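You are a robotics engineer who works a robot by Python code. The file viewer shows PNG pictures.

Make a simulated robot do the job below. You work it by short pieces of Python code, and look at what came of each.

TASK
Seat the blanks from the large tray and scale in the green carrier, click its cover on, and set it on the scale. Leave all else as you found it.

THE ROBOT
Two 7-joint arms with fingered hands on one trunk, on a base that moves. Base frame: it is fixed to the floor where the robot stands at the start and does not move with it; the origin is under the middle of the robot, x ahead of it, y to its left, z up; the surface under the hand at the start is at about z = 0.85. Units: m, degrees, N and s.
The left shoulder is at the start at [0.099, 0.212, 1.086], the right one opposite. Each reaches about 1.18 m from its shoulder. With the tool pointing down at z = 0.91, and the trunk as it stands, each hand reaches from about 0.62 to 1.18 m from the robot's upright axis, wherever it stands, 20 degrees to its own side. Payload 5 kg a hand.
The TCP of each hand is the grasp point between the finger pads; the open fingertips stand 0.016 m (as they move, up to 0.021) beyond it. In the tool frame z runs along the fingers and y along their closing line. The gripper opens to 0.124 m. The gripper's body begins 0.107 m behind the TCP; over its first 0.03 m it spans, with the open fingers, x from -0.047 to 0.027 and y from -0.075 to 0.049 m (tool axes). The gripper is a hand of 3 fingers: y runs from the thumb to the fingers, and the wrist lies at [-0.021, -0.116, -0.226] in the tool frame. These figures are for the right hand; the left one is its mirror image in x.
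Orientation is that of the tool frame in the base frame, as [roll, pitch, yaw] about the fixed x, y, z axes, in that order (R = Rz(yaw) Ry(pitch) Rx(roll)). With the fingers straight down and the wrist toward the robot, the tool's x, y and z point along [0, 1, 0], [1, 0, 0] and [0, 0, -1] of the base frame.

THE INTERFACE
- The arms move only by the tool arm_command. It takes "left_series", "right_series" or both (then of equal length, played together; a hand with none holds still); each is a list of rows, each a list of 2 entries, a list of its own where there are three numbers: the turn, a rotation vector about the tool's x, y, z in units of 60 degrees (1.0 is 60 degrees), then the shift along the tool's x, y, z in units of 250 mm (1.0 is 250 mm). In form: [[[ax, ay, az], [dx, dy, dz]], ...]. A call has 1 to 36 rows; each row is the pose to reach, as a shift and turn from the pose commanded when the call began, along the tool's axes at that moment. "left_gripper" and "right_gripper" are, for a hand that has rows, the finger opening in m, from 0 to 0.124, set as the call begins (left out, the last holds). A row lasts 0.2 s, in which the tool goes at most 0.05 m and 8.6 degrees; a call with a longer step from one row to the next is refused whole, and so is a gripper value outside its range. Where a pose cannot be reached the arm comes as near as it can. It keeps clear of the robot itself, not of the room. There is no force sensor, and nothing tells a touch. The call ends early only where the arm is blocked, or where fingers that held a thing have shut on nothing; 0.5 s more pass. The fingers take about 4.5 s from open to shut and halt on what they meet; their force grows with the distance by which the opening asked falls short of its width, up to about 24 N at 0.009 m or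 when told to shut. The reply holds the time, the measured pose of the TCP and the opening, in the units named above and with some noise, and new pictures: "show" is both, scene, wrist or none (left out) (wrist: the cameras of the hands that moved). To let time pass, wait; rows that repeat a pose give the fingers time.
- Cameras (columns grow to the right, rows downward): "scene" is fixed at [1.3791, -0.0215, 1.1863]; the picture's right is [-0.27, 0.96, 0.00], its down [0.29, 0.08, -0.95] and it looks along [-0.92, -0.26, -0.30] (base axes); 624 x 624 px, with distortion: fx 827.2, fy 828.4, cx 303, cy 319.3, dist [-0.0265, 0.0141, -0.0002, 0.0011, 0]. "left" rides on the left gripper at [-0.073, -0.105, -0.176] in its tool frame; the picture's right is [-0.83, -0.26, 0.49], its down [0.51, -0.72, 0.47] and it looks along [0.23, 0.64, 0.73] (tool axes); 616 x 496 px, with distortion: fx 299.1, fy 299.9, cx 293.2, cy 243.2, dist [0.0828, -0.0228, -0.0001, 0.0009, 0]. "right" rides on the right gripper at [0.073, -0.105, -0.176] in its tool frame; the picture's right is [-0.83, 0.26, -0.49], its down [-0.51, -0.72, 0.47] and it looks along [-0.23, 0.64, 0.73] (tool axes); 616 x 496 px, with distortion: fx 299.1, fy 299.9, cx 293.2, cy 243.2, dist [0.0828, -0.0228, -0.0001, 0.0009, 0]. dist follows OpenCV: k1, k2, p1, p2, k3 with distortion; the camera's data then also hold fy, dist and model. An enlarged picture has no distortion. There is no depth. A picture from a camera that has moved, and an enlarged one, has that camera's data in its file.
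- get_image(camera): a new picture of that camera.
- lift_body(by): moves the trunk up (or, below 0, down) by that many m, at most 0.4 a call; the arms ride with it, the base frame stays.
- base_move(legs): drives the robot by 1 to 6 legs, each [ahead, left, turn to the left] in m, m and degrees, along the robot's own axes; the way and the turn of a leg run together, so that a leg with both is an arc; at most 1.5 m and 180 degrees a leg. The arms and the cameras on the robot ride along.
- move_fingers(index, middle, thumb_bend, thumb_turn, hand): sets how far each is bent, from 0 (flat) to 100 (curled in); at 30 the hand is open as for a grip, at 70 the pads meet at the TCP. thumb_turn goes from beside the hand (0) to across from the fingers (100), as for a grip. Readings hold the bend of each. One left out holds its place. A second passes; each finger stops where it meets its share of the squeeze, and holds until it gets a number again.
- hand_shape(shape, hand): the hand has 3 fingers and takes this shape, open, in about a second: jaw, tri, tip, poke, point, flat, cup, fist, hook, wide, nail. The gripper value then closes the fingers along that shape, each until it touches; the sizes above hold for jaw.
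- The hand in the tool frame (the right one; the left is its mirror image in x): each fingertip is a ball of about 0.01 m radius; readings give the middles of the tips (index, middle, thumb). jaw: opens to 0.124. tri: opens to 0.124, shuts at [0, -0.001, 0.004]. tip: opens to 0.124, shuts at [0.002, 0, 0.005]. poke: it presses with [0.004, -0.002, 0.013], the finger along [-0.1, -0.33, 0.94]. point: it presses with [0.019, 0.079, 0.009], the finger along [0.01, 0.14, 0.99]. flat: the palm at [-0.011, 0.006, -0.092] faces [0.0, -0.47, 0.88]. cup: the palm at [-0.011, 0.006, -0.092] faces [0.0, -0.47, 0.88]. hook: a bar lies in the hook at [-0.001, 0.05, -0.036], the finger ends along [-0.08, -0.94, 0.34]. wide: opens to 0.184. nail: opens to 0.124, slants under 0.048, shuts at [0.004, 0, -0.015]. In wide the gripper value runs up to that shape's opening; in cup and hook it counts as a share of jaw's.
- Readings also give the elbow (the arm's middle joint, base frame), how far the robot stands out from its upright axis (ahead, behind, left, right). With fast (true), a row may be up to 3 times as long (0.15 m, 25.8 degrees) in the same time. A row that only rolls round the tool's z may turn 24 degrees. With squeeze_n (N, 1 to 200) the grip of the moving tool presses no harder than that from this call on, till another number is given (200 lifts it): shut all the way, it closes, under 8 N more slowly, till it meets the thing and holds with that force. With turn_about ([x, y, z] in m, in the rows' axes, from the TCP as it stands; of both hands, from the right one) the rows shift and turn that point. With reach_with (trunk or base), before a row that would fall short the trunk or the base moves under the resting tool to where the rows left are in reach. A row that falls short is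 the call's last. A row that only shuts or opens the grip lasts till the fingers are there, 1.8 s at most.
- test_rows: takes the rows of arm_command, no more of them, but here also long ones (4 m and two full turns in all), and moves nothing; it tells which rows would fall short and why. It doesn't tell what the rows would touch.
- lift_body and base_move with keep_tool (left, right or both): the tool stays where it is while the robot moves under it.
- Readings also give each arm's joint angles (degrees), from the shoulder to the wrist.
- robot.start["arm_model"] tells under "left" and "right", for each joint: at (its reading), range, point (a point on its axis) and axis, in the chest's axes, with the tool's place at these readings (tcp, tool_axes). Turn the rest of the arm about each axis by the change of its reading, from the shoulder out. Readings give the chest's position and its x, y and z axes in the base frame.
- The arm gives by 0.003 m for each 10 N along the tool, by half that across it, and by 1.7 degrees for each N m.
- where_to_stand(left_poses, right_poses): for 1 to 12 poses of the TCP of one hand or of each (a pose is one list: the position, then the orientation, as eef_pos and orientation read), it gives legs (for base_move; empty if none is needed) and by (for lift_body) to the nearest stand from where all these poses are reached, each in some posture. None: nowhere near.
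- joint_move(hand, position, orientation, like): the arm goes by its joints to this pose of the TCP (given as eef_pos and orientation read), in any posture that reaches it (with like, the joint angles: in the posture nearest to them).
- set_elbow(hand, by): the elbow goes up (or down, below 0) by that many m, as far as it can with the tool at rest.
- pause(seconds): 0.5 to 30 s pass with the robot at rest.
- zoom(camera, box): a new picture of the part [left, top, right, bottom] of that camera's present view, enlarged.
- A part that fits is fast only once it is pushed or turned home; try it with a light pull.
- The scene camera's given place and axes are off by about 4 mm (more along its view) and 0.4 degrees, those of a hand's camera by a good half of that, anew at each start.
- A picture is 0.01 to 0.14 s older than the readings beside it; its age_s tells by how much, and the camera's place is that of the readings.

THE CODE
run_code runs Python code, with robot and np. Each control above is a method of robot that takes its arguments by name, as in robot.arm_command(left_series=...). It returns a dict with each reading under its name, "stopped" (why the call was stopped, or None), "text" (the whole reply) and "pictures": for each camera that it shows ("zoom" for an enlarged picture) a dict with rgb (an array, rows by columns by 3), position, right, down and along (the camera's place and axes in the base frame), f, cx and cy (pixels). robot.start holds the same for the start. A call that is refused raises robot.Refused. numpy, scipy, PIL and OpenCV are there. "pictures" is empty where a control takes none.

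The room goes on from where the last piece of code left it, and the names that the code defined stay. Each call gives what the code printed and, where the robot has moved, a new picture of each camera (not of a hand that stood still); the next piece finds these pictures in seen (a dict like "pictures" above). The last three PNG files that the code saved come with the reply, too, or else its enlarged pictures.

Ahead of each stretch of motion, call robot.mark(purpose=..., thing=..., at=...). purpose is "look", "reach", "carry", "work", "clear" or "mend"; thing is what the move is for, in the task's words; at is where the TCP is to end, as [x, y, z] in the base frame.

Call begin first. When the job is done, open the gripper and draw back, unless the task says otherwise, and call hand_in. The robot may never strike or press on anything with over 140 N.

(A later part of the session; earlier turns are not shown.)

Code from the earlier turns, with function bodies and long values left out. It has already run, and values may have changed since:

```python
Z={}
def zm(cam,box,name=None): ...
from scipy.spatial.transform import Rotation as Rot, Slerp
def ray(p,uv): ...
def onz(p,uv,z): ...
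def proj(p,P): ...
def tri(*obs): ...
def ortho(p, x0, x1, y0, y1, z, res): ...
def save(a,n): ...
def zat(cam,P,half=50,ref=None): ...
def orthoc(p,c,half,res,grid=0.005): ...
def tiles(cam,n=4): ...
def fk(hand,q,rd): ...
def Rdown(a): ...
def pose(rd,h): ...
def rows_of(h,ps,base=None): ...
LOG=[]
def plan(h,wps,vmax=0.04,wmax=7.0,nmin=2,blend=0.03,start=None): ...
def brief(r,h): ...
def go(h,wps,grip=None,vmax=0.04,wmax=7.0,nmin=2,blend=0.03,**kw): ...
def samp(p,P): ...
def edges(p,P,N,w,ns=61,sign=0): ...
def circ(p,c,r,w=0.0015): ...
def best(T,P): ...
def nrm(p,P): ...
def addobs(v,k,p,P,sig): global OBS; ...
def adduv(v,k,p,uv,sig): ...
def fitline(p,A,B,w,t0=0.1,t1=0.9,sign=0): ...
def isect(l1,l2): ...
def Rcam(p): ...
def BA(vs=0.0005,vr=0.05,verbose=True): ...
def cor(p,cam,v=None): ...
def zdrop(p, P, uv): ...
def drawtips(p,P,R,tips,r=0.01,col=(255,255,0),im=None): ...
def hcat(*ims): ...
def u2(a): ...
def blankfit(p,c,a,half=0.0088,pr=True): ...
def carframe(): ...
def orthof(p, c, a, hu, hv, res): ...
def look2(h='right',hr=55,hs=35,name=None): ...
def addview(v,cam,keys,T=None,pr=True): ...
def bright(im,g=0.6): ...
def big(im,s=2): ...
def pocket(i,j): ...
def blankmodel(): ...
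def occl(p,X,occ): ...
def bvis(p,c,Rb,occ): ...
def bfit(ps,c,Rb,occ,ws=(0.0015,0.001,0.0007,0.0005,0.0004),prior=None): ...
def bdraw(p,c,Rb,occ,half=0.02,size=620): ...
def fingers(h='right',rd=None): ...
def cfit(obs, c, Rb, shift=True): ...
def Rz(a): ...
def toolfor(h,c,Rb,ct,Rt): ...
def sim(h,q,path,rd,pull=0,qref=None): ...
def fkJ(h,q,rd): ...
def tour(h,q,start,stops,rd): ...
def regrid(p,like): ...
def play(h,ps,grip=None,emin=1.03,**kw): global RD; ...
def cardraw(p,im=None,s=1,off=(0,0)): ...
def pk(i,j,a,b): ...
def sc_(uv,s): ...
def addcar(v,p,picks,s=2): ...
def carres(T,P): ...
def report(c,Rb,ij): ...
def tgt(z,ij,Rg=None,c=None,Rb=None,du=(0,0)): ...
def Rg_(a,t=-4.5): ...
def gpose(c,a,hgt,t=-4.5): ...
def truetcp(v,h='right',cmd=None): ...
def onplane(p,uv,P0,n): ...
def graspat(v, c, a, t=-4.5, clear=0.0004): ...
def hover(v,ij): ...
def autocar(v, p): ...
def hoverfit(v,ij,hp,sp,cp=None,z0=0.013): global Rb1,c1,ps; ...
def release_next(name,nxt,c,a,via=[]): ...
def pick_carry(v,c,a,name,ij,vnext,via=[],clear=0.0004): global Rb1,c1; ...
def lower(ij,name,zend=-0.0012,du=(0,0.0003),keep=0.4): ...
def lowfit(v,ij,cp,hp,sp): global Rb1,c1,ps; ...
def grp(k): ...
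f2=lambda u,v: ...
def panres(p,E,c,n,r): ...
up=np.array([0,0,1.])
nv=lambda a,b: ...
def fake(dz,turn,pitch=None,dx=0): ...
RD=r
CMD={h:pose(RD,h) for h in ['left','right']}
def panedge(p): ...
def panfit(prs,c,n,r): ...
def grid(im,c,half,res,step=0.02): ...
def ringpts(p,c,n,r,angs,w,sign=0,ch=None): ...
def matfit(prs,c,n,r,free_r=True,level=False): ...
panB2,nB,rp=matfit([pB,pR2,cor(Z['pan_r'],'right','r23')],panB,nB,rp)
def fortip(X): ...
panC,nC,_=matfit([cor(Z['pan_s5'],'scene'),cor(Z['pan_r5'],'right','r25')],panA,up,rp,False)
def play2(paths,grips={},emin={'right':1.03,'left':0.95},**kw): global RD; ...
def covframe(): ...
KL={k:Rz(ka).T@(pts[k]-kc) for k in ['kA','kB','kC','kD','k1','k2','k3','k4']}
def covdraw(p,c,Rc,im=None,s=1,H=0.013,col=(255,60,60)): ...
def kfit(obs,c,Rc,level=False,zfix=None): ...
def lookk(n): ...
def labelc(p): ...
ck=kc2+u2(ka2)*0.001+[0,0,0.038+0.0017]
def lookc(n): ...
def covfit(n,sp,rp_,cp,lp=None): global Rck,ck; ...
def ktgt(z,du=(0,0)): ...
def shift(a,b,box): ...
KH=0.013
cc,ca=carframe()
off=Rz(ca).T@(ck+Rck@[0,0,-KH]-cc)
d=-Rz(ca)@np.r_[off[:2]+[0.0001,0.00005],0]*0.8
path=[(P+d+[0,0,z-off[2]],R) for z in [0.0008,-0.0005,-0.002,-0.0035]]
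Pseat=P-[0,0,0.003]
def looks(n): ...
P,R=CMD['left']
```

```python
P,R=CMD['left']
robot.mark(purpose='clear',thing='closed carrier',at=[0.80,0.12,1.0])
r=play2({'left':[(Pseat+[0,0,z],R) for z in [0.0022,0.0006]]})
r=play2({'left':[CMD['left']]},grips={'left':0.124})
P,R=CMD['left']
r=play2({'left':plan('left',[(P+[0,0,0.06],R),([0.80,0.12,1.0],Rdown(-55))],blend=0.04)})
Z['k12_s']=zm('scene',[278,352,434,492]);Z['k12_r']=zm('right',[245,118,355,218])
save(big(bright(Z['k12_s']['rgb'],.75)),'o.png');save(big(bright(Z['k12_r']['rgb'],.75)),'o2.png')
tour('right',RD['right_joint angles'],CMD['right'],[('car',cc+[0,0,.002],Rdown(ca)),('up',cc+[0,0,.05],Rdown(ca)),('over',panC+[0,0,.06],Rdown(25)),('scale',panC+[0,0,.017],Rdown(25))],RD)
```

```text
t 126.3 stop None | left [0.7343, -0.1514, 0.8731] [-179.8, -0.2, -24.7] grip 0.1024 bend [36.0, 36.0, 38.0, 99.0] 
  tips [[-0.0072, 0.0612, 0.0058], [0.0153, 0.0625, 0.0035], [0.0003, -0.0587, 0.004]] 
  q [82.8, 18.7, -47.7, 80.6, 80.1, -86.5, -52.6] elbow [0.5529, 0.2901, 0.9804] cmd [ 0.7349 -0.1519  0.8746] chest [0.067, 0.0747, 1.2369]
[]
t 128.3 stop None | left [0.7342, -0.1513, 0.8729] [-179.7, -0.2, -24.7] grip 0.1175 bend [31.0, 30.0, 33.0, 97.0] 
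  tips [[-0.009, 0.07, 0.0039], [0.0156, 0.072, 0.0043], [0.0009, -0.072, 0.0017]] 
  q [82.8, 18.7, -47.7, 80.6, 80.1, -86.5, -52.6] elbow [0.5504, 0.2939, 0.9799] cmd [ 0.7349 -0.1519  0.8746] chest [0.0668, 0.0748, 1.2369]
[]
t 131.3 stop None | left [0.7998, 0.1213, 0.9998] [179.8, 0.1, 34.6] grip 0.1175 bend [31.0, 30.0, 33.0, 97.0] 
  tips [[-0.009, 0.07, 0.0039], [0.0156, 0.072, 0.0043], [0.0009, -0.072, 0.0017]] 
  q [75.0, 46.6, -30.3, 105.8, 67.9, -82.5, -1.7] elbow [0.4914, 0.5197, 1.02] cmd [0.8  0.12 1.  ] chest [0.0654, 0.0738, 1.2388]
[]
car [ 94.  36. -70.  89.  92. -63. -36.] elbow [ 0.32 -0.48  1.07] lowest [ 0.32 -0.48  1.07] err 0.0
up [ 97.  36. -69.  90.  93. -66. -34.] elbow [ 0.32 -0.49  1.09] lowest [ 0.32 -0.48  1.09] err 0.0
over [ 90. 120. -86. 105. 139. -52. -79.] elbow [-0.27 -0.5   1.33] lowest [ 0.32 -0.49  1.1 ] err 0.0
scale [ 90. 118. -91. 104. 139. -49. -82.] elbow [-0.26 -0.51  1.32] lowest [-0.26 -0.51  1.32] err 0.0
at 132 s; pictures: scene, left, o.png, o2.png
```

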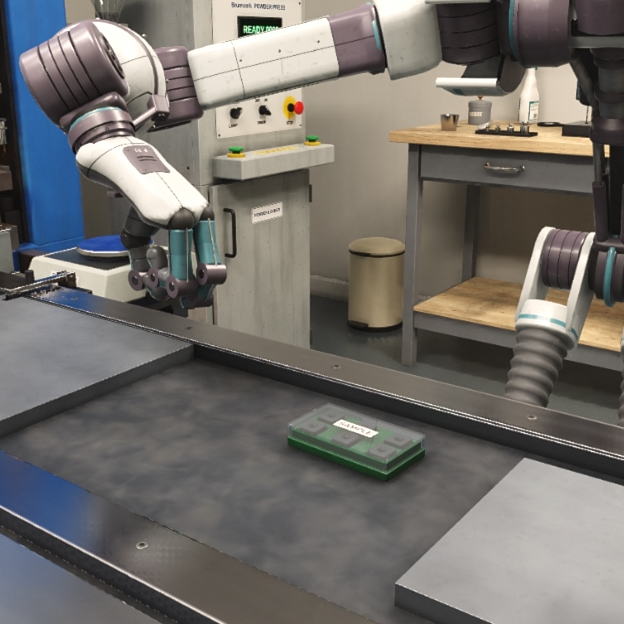

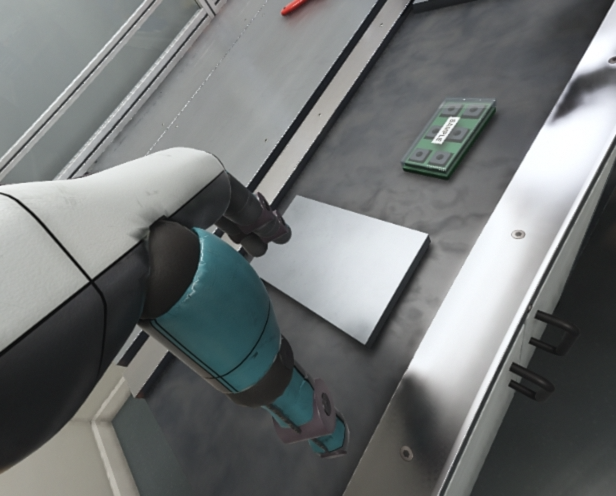

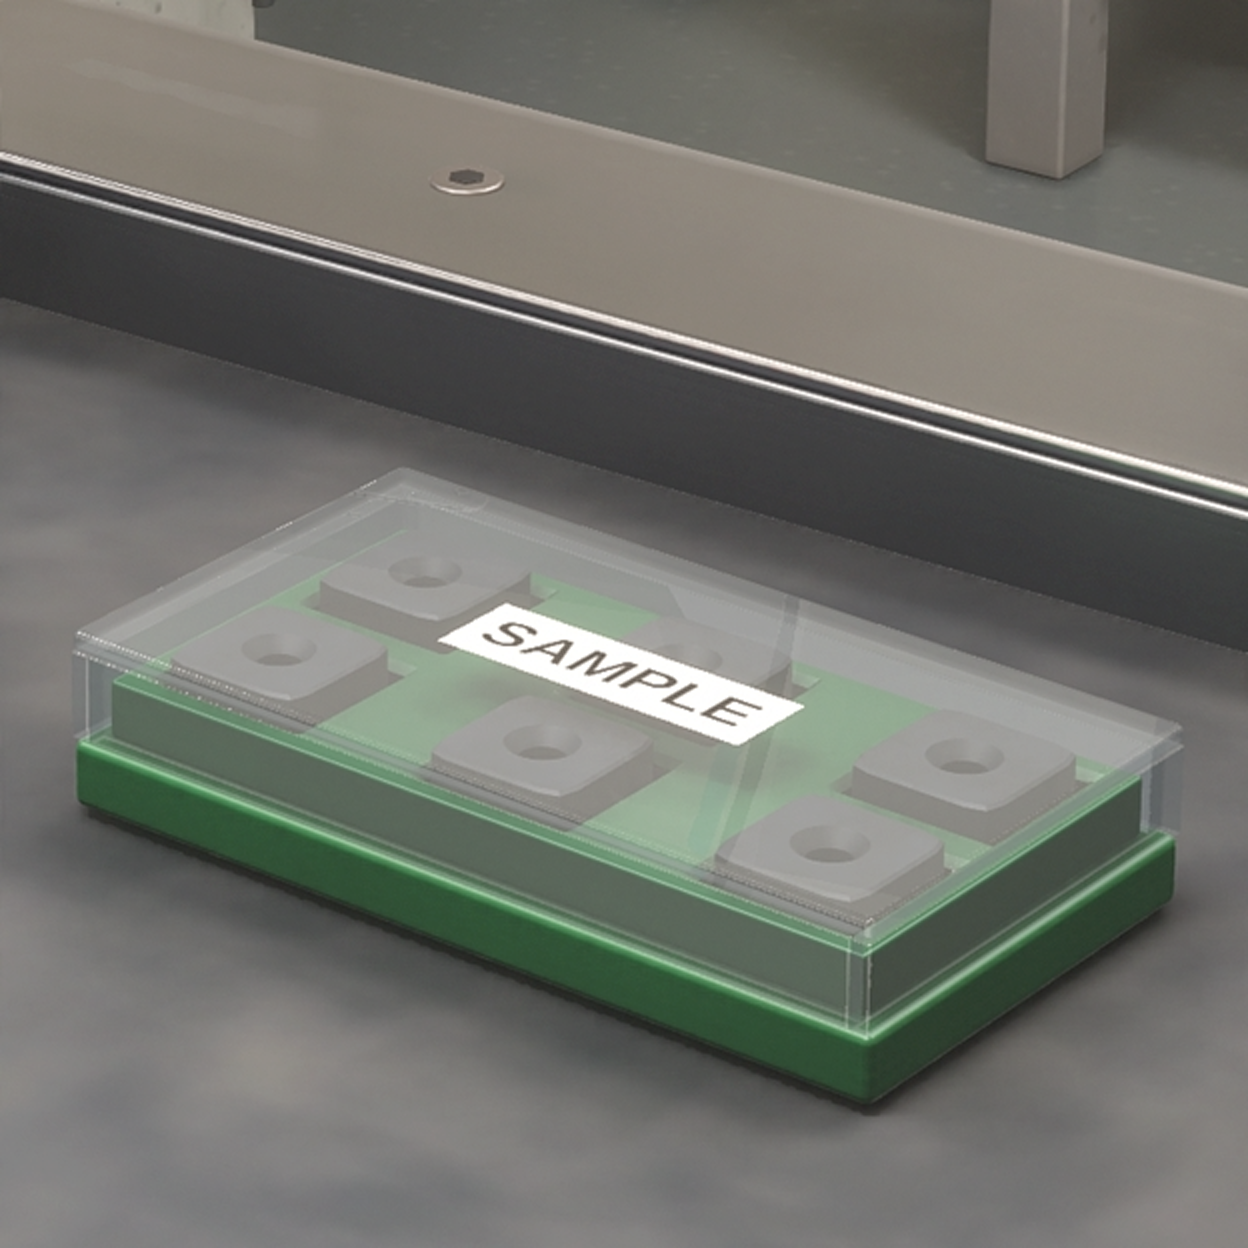

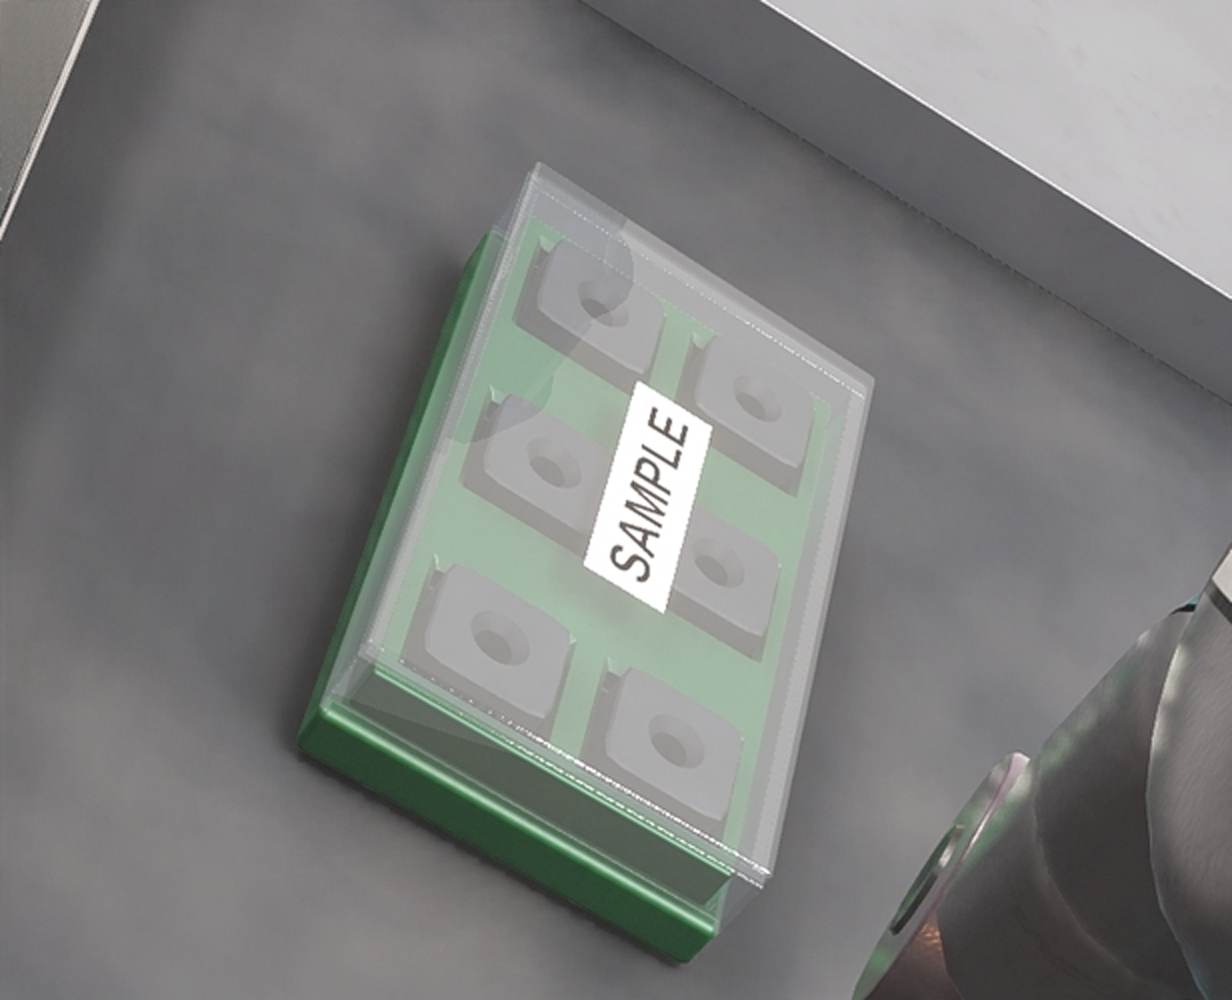

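```python
cc,ca=carframe()
Rc=Rg_(ca,-0.4);Pc=np.r_[cc[:2],0.8635]-Rc@[-0.002,0.0008,0.005]-np.array([-0.0003,0.0002,0.0008])
robot.mark(purpose='reach',thing='closed green carrier',at=list(map(float,Pc)))
r=robot.hand_shape(shape='jaw',hand='right');RD=r;brief(r,'right')
assert r['right_grip_width']>0.11
r=go('right',[(Pc+[0,0,0.06],Rc),(Pc+[0,0,0.024],Rc)],grip=0.124,blend=0.025)
print(r['right_fingertips'])
assert r['right_fingertips'][0][1]>0.066 and r['right_fingertips'][2][1]<-0.066
r=play('right',[(Pc+[0,0,z],Rc) for z in [0.019,0.011,0.004,0]])
Z['c1_s']=zm('scene',[258,340,454,500]);save(bright(Z['c1_s']['rgb'],.75),'o.png')
P2,R2=pose(RD,'right');print([np.round(Rz(ca).T@(P2+R2@t-cc)*1e3,1) for t in RD['right_fingertips']])
```

```text
t 132.6 stop None | right [0.6398, -0.362, 0.9334] [179.9, 0.0, 150.0] grip 0.1102 bend [33.0, 37.0, 34.0, 98.0] 
  tips [[0.0079, 0.0679, 0.0048], [-0.0158, 0.0619, 0.0054], [0.0008, -0.0708, 0.0013]] 
  q [92.5, 58.2, -63.5, 96.0, 102.8, -68.3, -45.3] elbow [0.1713, -0.5759, 1.1227] cmd [ 0.6401 -0.3617  0.9324] chest [0.0653, 0.0737, 1.2388]
t 135.0 stop None | right [0.7316, -0.1538, 0.8941] [179.8, 0.2, 155.1] grip 0.1165 bend [31.0, 30.0, 33.0, 98.0] 
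  tips [[0.0092, 0.0711, 0.0045], [-0.0146, 0.0723, 0.0054], [-0.0004, -0.0715, 0.0018]] 
  q [94.7, 37.0, -69.5, 90.8, 92.1, -64.4, -35.0] elbow [0.3182, -0.4858, 1.0817] cmd [ 0.7339 -0.1527  0.8917] chest [0.0653, 0.074, 1.2393]
  rows 9 pred q [ 95.   36.5 -69.7  90.1  92.4 -64.3 -35.4]
[[0.0092, 0.0711, 0.0045], [-0.0146, 0.0723, 0.0054], [-0.0004, -0.0715, 0.0018]]
t 136.4 stop None | right [0.7341, -0.1526, 0.8678] [179.6, 0.0, 155.1] grip 0.1165 bend [31.0, 30.0, 33.0, 98.0] 
  tips [[0.0092, 0.0711, 0.0045], [-0.0146, 0.0723, 0.0054], [-0.0004, -0.0715, 0.0018]] 
  q [93.1, 36.4, -69.7, 89.6, 91.1, -63.2, -36.2] elbow [0.3146, -0.48, 1.0726] cmd [ 0.7339 -0.1527  0.8677] chest [0.0652, 0.0737, 1.2393]
  rows 4 pred q [ 93.3  36.3 -70.   89.3  91.5 -63.  -36.6]
[array([70.4, 10.3, -3.4]), array([ 71.5, -13.5,  -4.3]), array([-72.2,   1.5,  -1.7])]
at 137 s; pictures: scene, right, o.png
```

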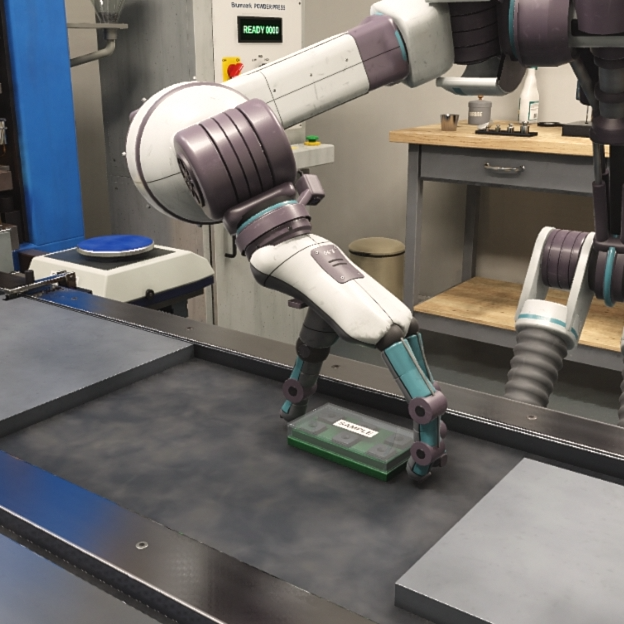

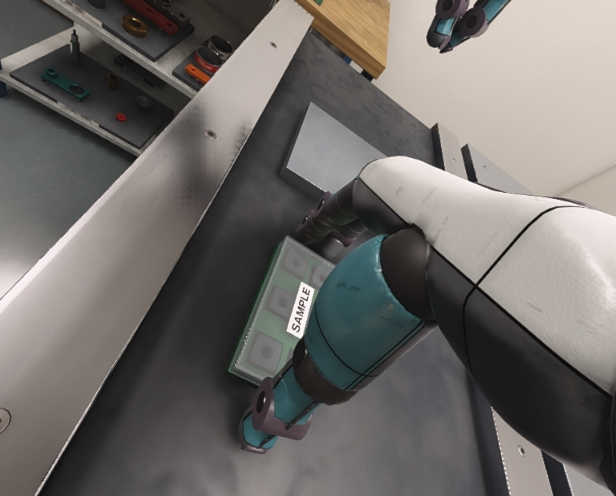

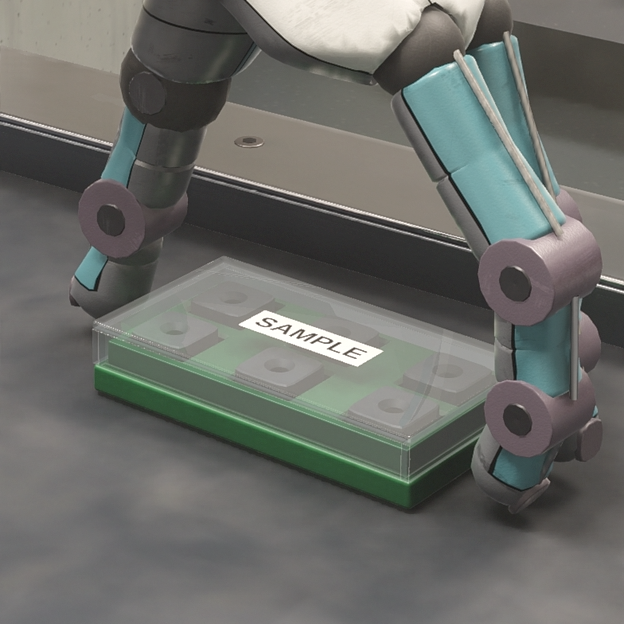

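```python
r=play('right',[CMD['right']],grip=0.09,squeeze_n=13)
a=zm('right',[200,200,400,440]);b=zm('scene',[258,340,454,500])
assert 0.099<r['right_grip_width']<0.109
robot.mark(purpose='carry',thing='closed green carrier to the scale',at=list(map(float,panC+[0,0,0.016])))
P,R=CMD['right']
r=play('right',[(P+[0,0,z],R) for z in [0.003,0.008,0.013]])
a2=zm('right',[200,200,400,440]);b2=zm('scene',[258,325,454,485]);Z['c2_r']=a2;Z['c2_s']=b2
save(np.vstack([hcat(bright(a['rgb'],.75),bright(b['rgb'][100:600],.75)),hcat(bright(a2['rgb'],.75),bright(b2['rgb'][100:600],.75))]),'o.png')
```

```text
t 140.0 stop None | right [0.7343, -0.1529, 0.8673] [179.6, 0.1, 155.1] grip 0.1023 bend [37.0, 37.0, 37.0, 98.0] 
  tips [[0.0079, 0.0615, 0.0047], [-0.0149, 0.0621, 0.0051], [0.0, -0.0599, 0.0034]] 
  q [93.1, 36.4, -69.8, 89.6, 91.1, -63.2, -36.2] elbow [0.3146, -0.48, 1.0726] cmd [ 0.7339 -0.1527  0.8677] chest [0.0654, 0.0737, 1.2393]
  rows 1 pred q [ 93.1  36.2 -69.7  89.3  91.3 -63.2 -36.6]
t 141.3 stop None | right [0.7351, -0.1519, 0.8832] [179.5, 0.1, 155.1] grip 0.1023 bend [37.0, 37.0, 37.0, 98.0] 
  tips [[0.0079, 0.0615, 0.0047], [-0.0149, 0.0621, 0.0051], [0.0, -0.0599, 0.0034]] 
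  q [93.8, 36.5, -69.2, 90.2, 91.4, -64.1, -35.5] elbow [0.317, -0.4821, 1.075] cmd [ 0.7339 -0.1527  0.8807] chest [0.0656, 0.0737, 1.2392]
  rows 3 pred q [ 93.9  36.3 -69.4  89.8  91.7 -64.  -35.9]
at 142 s; pictures: scene, right, o.png
```

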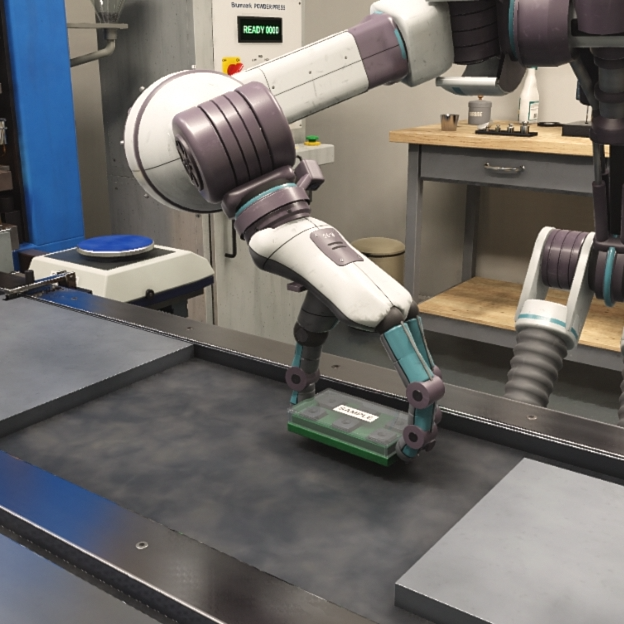

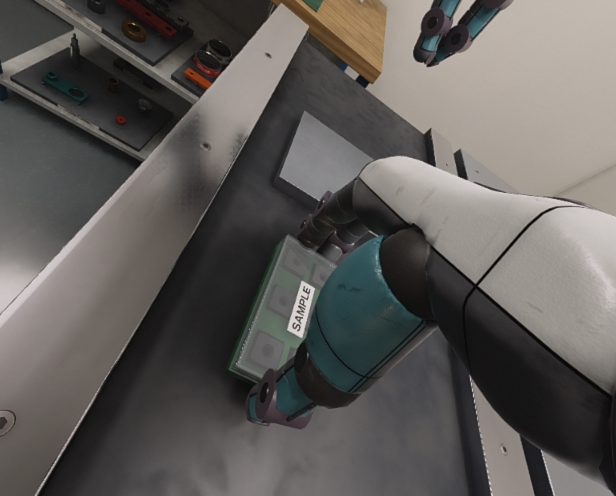

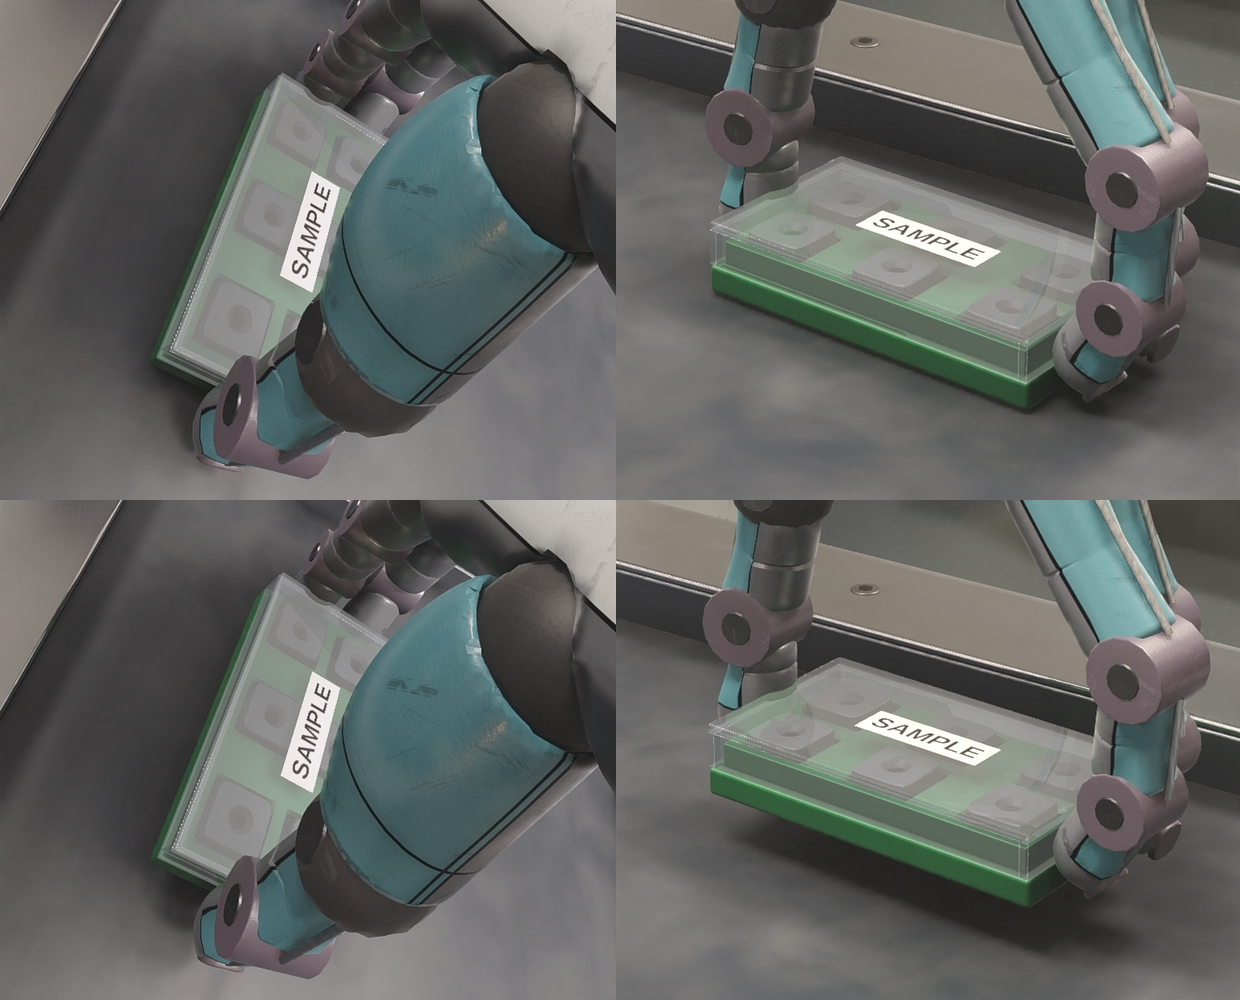

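```python
Z['pan_s6']=zm('scene',[65,200,170,300])
a6,n6,_=matfit([cor(Z['pan_s6'],'scene')],panC,up,rp,False)
print('lateral shift',(a6-panC)@u2(118.3))
P,R=CMD['right'];cb=np.r_[cc[:2],0.852+0.013]+u2(ca)*0.0005
Pt,Rt=toolfor('right',cb,Rz(ca),panC+[0,0,0.009],Rz(25));print(Pt)
robot.mark(purpose='carry',thing='closed green carrier to the scale',at=list(map(float,Pt-[0,0,0.009])))
path=plan('right',[(np.r_[P[:2],0.935],R),(np.r_[Pt[:2],0.937],Rt),(Pt,Rt)],vmax=0.032,wmax=6,blend=0.035);print(len(path))
r=play('right',path)
addview('r31','right',['s5','s1'])
Z['c3_r']=zm('right',[170,200,410,440]);Z['c3_s']=zm('scene',[65,185,170,285])
save(big(bright(Z['c3_r']['rgb'],.75)),'o.png');save(big(bright(Z['c3_s']['rgb'],.75)),'o2.png')
```

```text
mat [ 0.1605 -0.6775  0.8798] n [0.0037 0.0017 1.    ] tilt 0.23 toward 25.2 r 0.06083 res 0.12
lateral shift -0.0003620105920237701
[ 0.1502 -0.6807  0.9027]
29
t 150.0 stop None | right [0.151, -0.6807, 0.9046] [179.6, -0.4, 115.3] grip 0.1013 bend [37.0, 37.0, 38.0, 99.0] 
  tips [[0.009, 0.0598, 0.0059], [-0.0149, 0.0607, 0.0053], [-0.001, -0.061, 0.0046]] 
  q [90.5, 119.0, -90.0, 103.8, 139.8, -50.3, -81.6] elbow [-0.2599, -0.5066, 1.3211] cmd [ 0.1502 -0.6807  0.9027] chest [0.0653, 0.0735, 1.2385]
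  rows 29 pred q [ 90.1 118.9 -90.1 104.  140.2 -49.3 -82. ]
r31 s5 off [-0.19 -0.02] r 2.41 e 0.0 True
r31 s1 off [-0.17 -0.13] r 2.4 e 0.0 True
at 151 s; pictures: scene, right, o.png, o2.png
```

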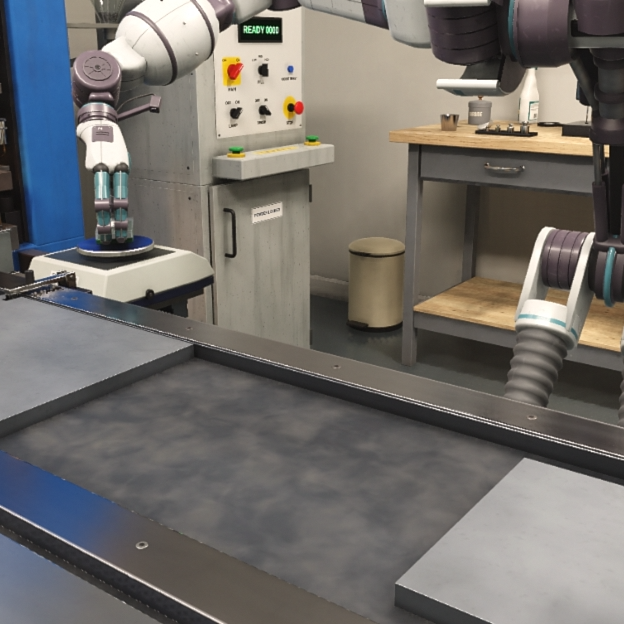

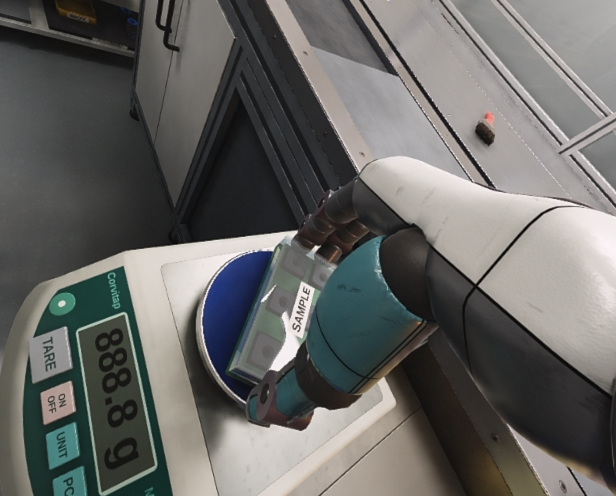

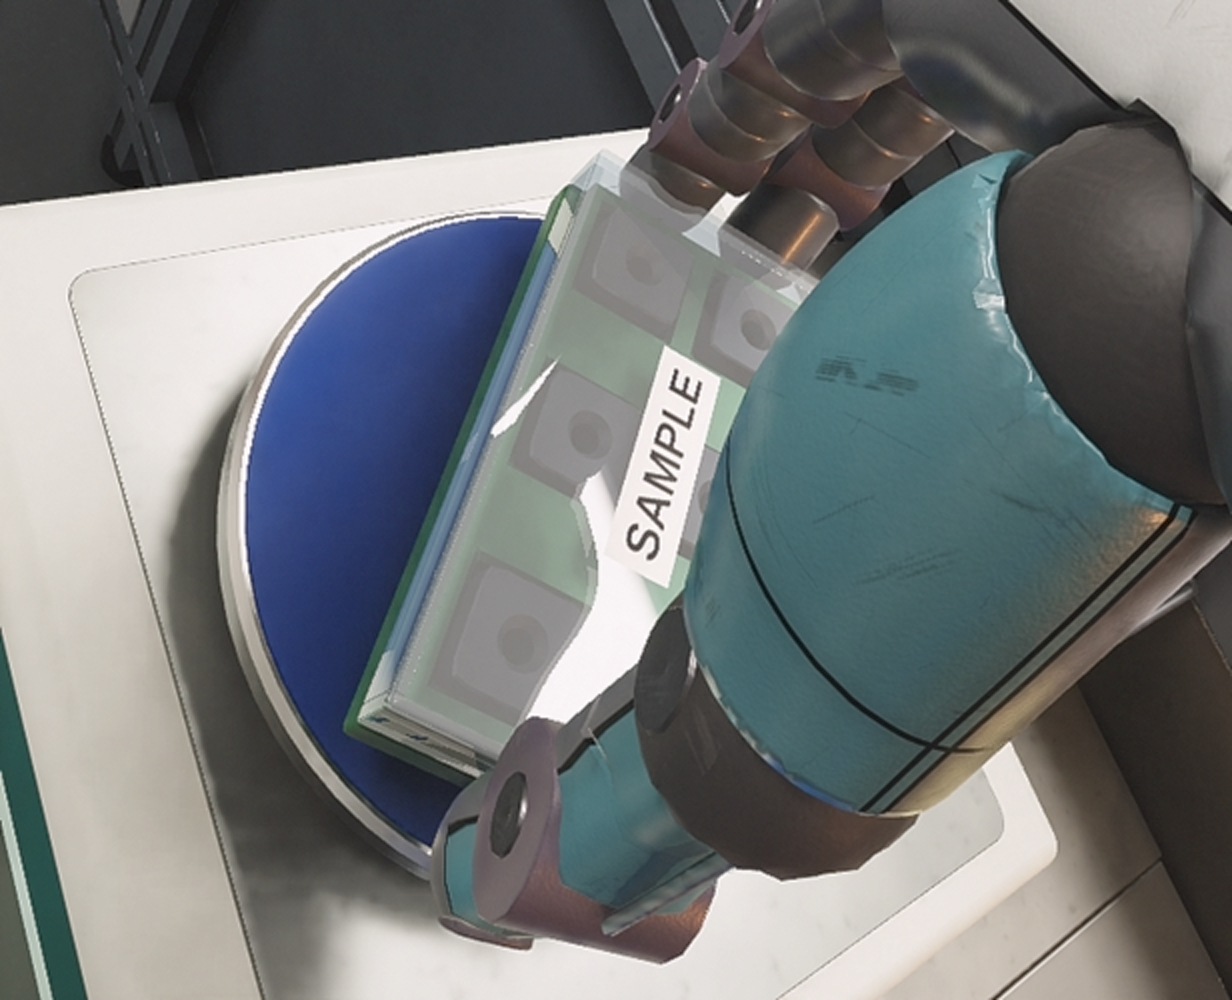

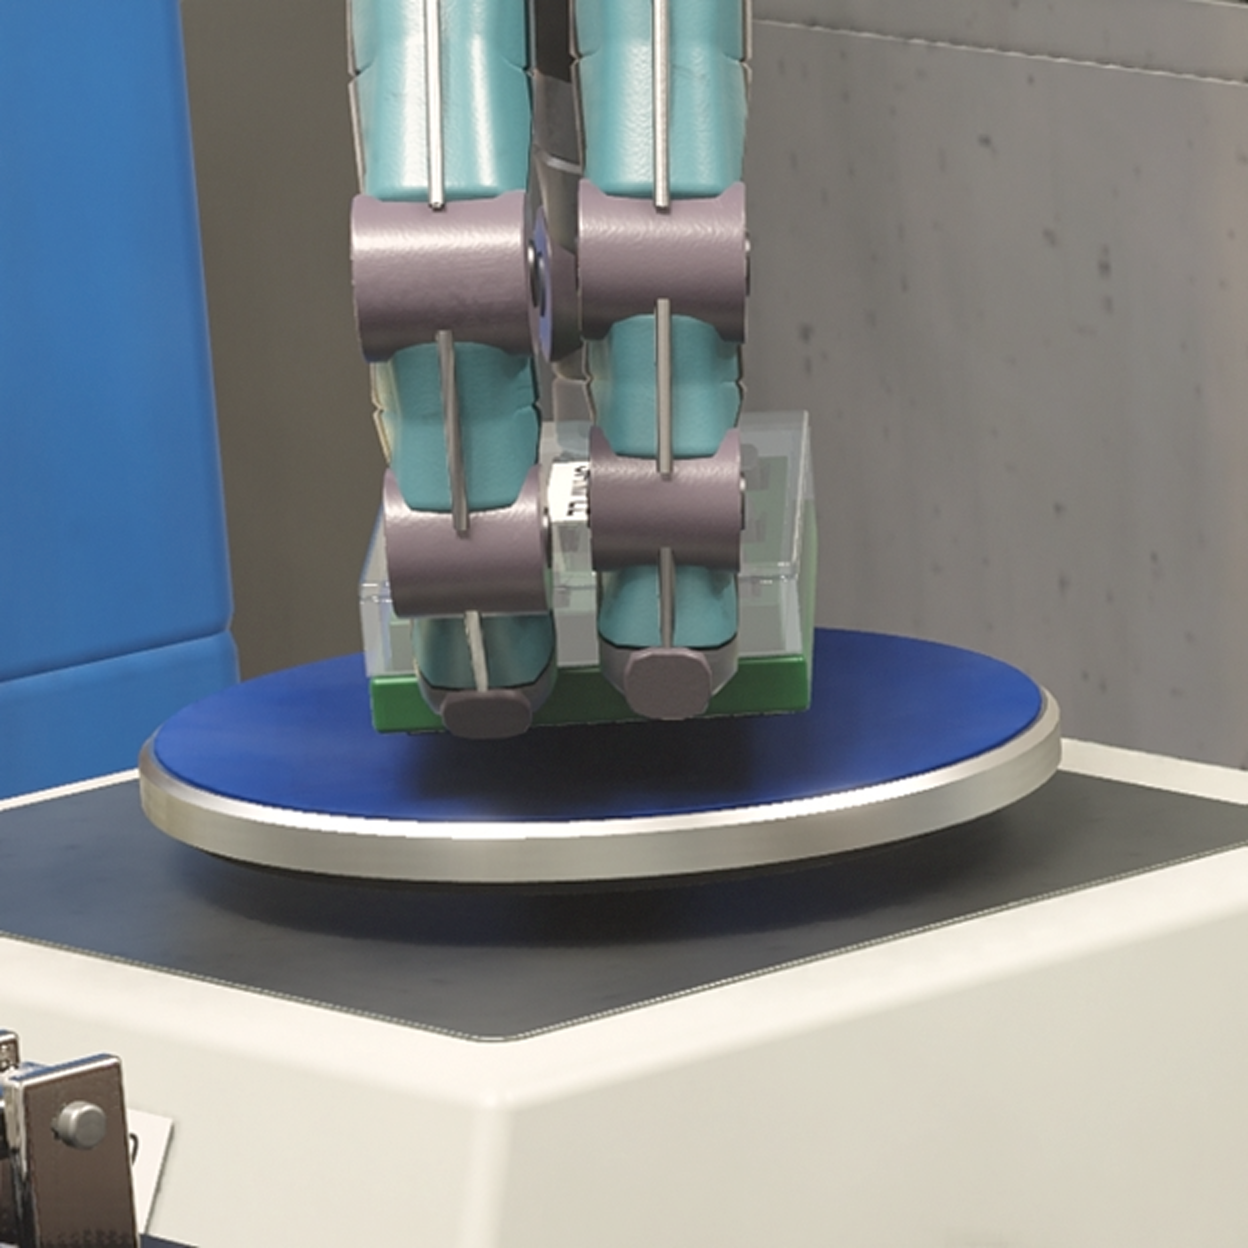

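```python
BA(0.001,0.08,verbose=False)
s=cor(Z['c3_s'],'scene');r_=cor(Z['c3_r'],'right','r31')
panD,nD,_=matfit([s,r_],panC,up,rp,False,level=True)
ck,Rck=kfit([(r_,k,sc_(uv,2)) for k,uv in dict(kC=(603,148),kB=(384,702),k3=(667,345),k4=(720,378),k1=(669,588)).items()]+[(s,k,sc_(uv,2)) for k,uv in dict(kB=(808,410),kC=(799,563),kD=(361,585)).items()],panC+[0,0,0.03],Rz(25-180))
zb=zdrop(s,ck+Rck@KL['kC'],sc_((808,710),2));print(zb,(ck+Rck@KL['kC'])[2]-zb[0])
off=ck+Rck@[0,0,-0.0207]-panD;e=Rot.from_matrix(Rz(25-180).T@Rck).as_euler('xyz',degrees=True);print(off,e)
assert abs(off[:2]).max()<0.005 and 0.006<off[2]<0.014 and abs(e[:2]).max()<2
P,R=CMD['right'];Pe=P-off-[0,0,0.0006]
r=play('right',[(Pe+[0,0,z],R) for z in [0.008,0.005,0.0025,0.001,0]])
Z['c4_s']=zm('scene',[65,185,170,285]);Z['c4_r']=zm('right',[170,200,410,440])
save(hcat(big(bright(Z['c4_s']['rgb'][200:520,40:560],.75),1.6),bright(Z['c4_r']['rgb'],.75)),'o.png')
```

```text
mat [ 0.1523 -0.682   0.878 ] n [0. 0. 1.] tilt 0.0 toward 0.0 r 0.06083 res 1.14
res [-0.2 -0.4  0.5  0.1 -0.9 -0.1 -0.1 -0.1 -0.6  0.2 -0.  -0.1 -0.6  0.1 -0.3 -0.2]
(np.float64(0.8889364525599193), array([-1.7037,  0.1204])) 0.02030006936856843
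[-0.0017  0.0005  0.0109] [-0.3168 -0.5149  0.2725]
t 153.9 stop None | right [0.1516, -0.6824, 0.8944] [179.3, 0.3, 115.2] grip 0.1019 bend [37.0, 37.0, 38.0, 99.0] 
  tips [[0.009, 0.0598, 0.0059], [-0.0161, 0.0608, 0.005], [-0.001, -0.061, 0.0046]] 
  q [91.2, 118.4, -91.5, 103.4, 140.2, -49.0, -82.9] elbow [-0.2591, -0.5076, 1.3132] cmd [ 0.1519 -0.6812  0.8912] chest [0.0653, 0.074, 1.2386]
  rows 5 pred q [ 90.8 118.2 -91.5 103.6 139.9 -48.6 -82.3]
at 154 s; pictures: scene, right, o.png
```

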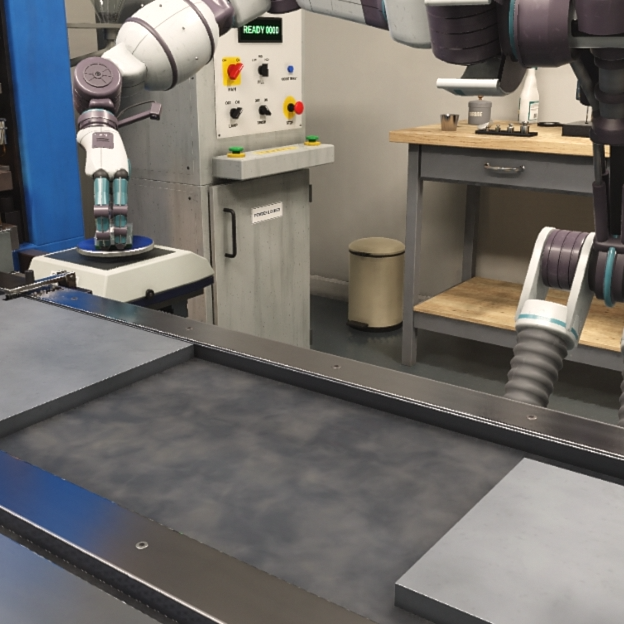

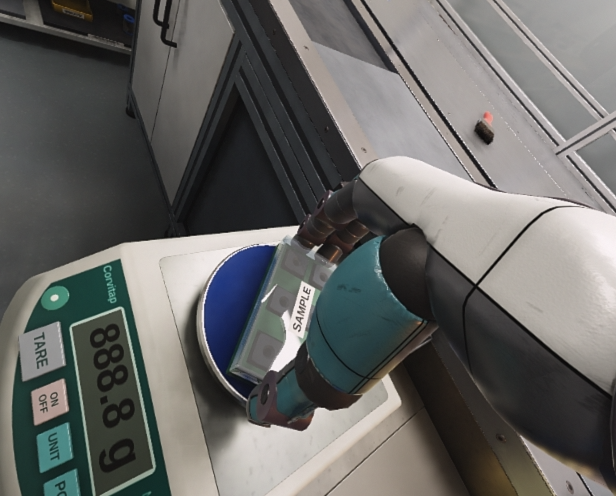

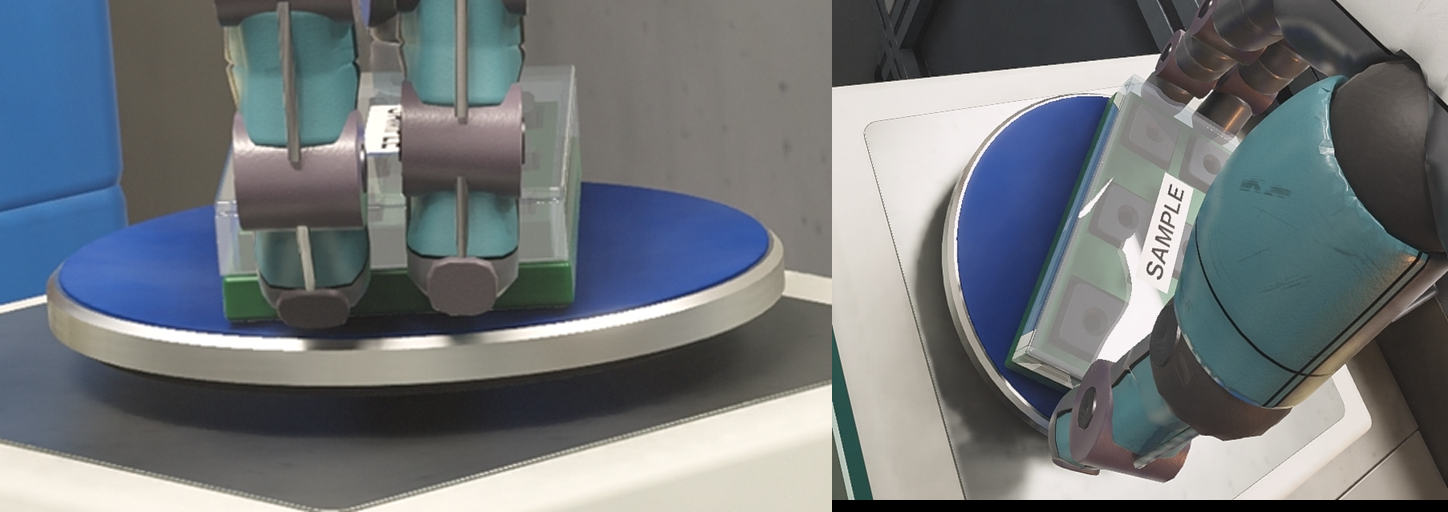

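```python
addview('r32','right',['s5','s1']);BA(0.001,0.08,verbose=False)
Z['c5_s']=zm('scene',[85,215,145,275]);s=cor(Z['c5_s'],'scene');r_=cor(Z['c4_r'],'right','r32')
c_=panD+[0,0,0.0207]
save(covdraw(s,c_,Rz(25.3),s=2,H=0.0207),'o.png');save(covdraw(r_,c_,Rz(25.3),s=2,H=0.0207),'o2.png')
print(truetcp('r32')-CMD['right'][0],truetcp('r31',cmd=LOG[-2][1])-LOG[-2][1][0])
```

```text
r32 s5 off [-0.42 -1.52] r 2.41 e 0.0 True
r32 s1 off [-1.2 -2.2] r 2.41 e 0.0 True
[-0.0027 -0.0012  0.0025] [ 0.0004 -0.0006  0.0025]
at 158 s; pictures: o.png, o2.png
```

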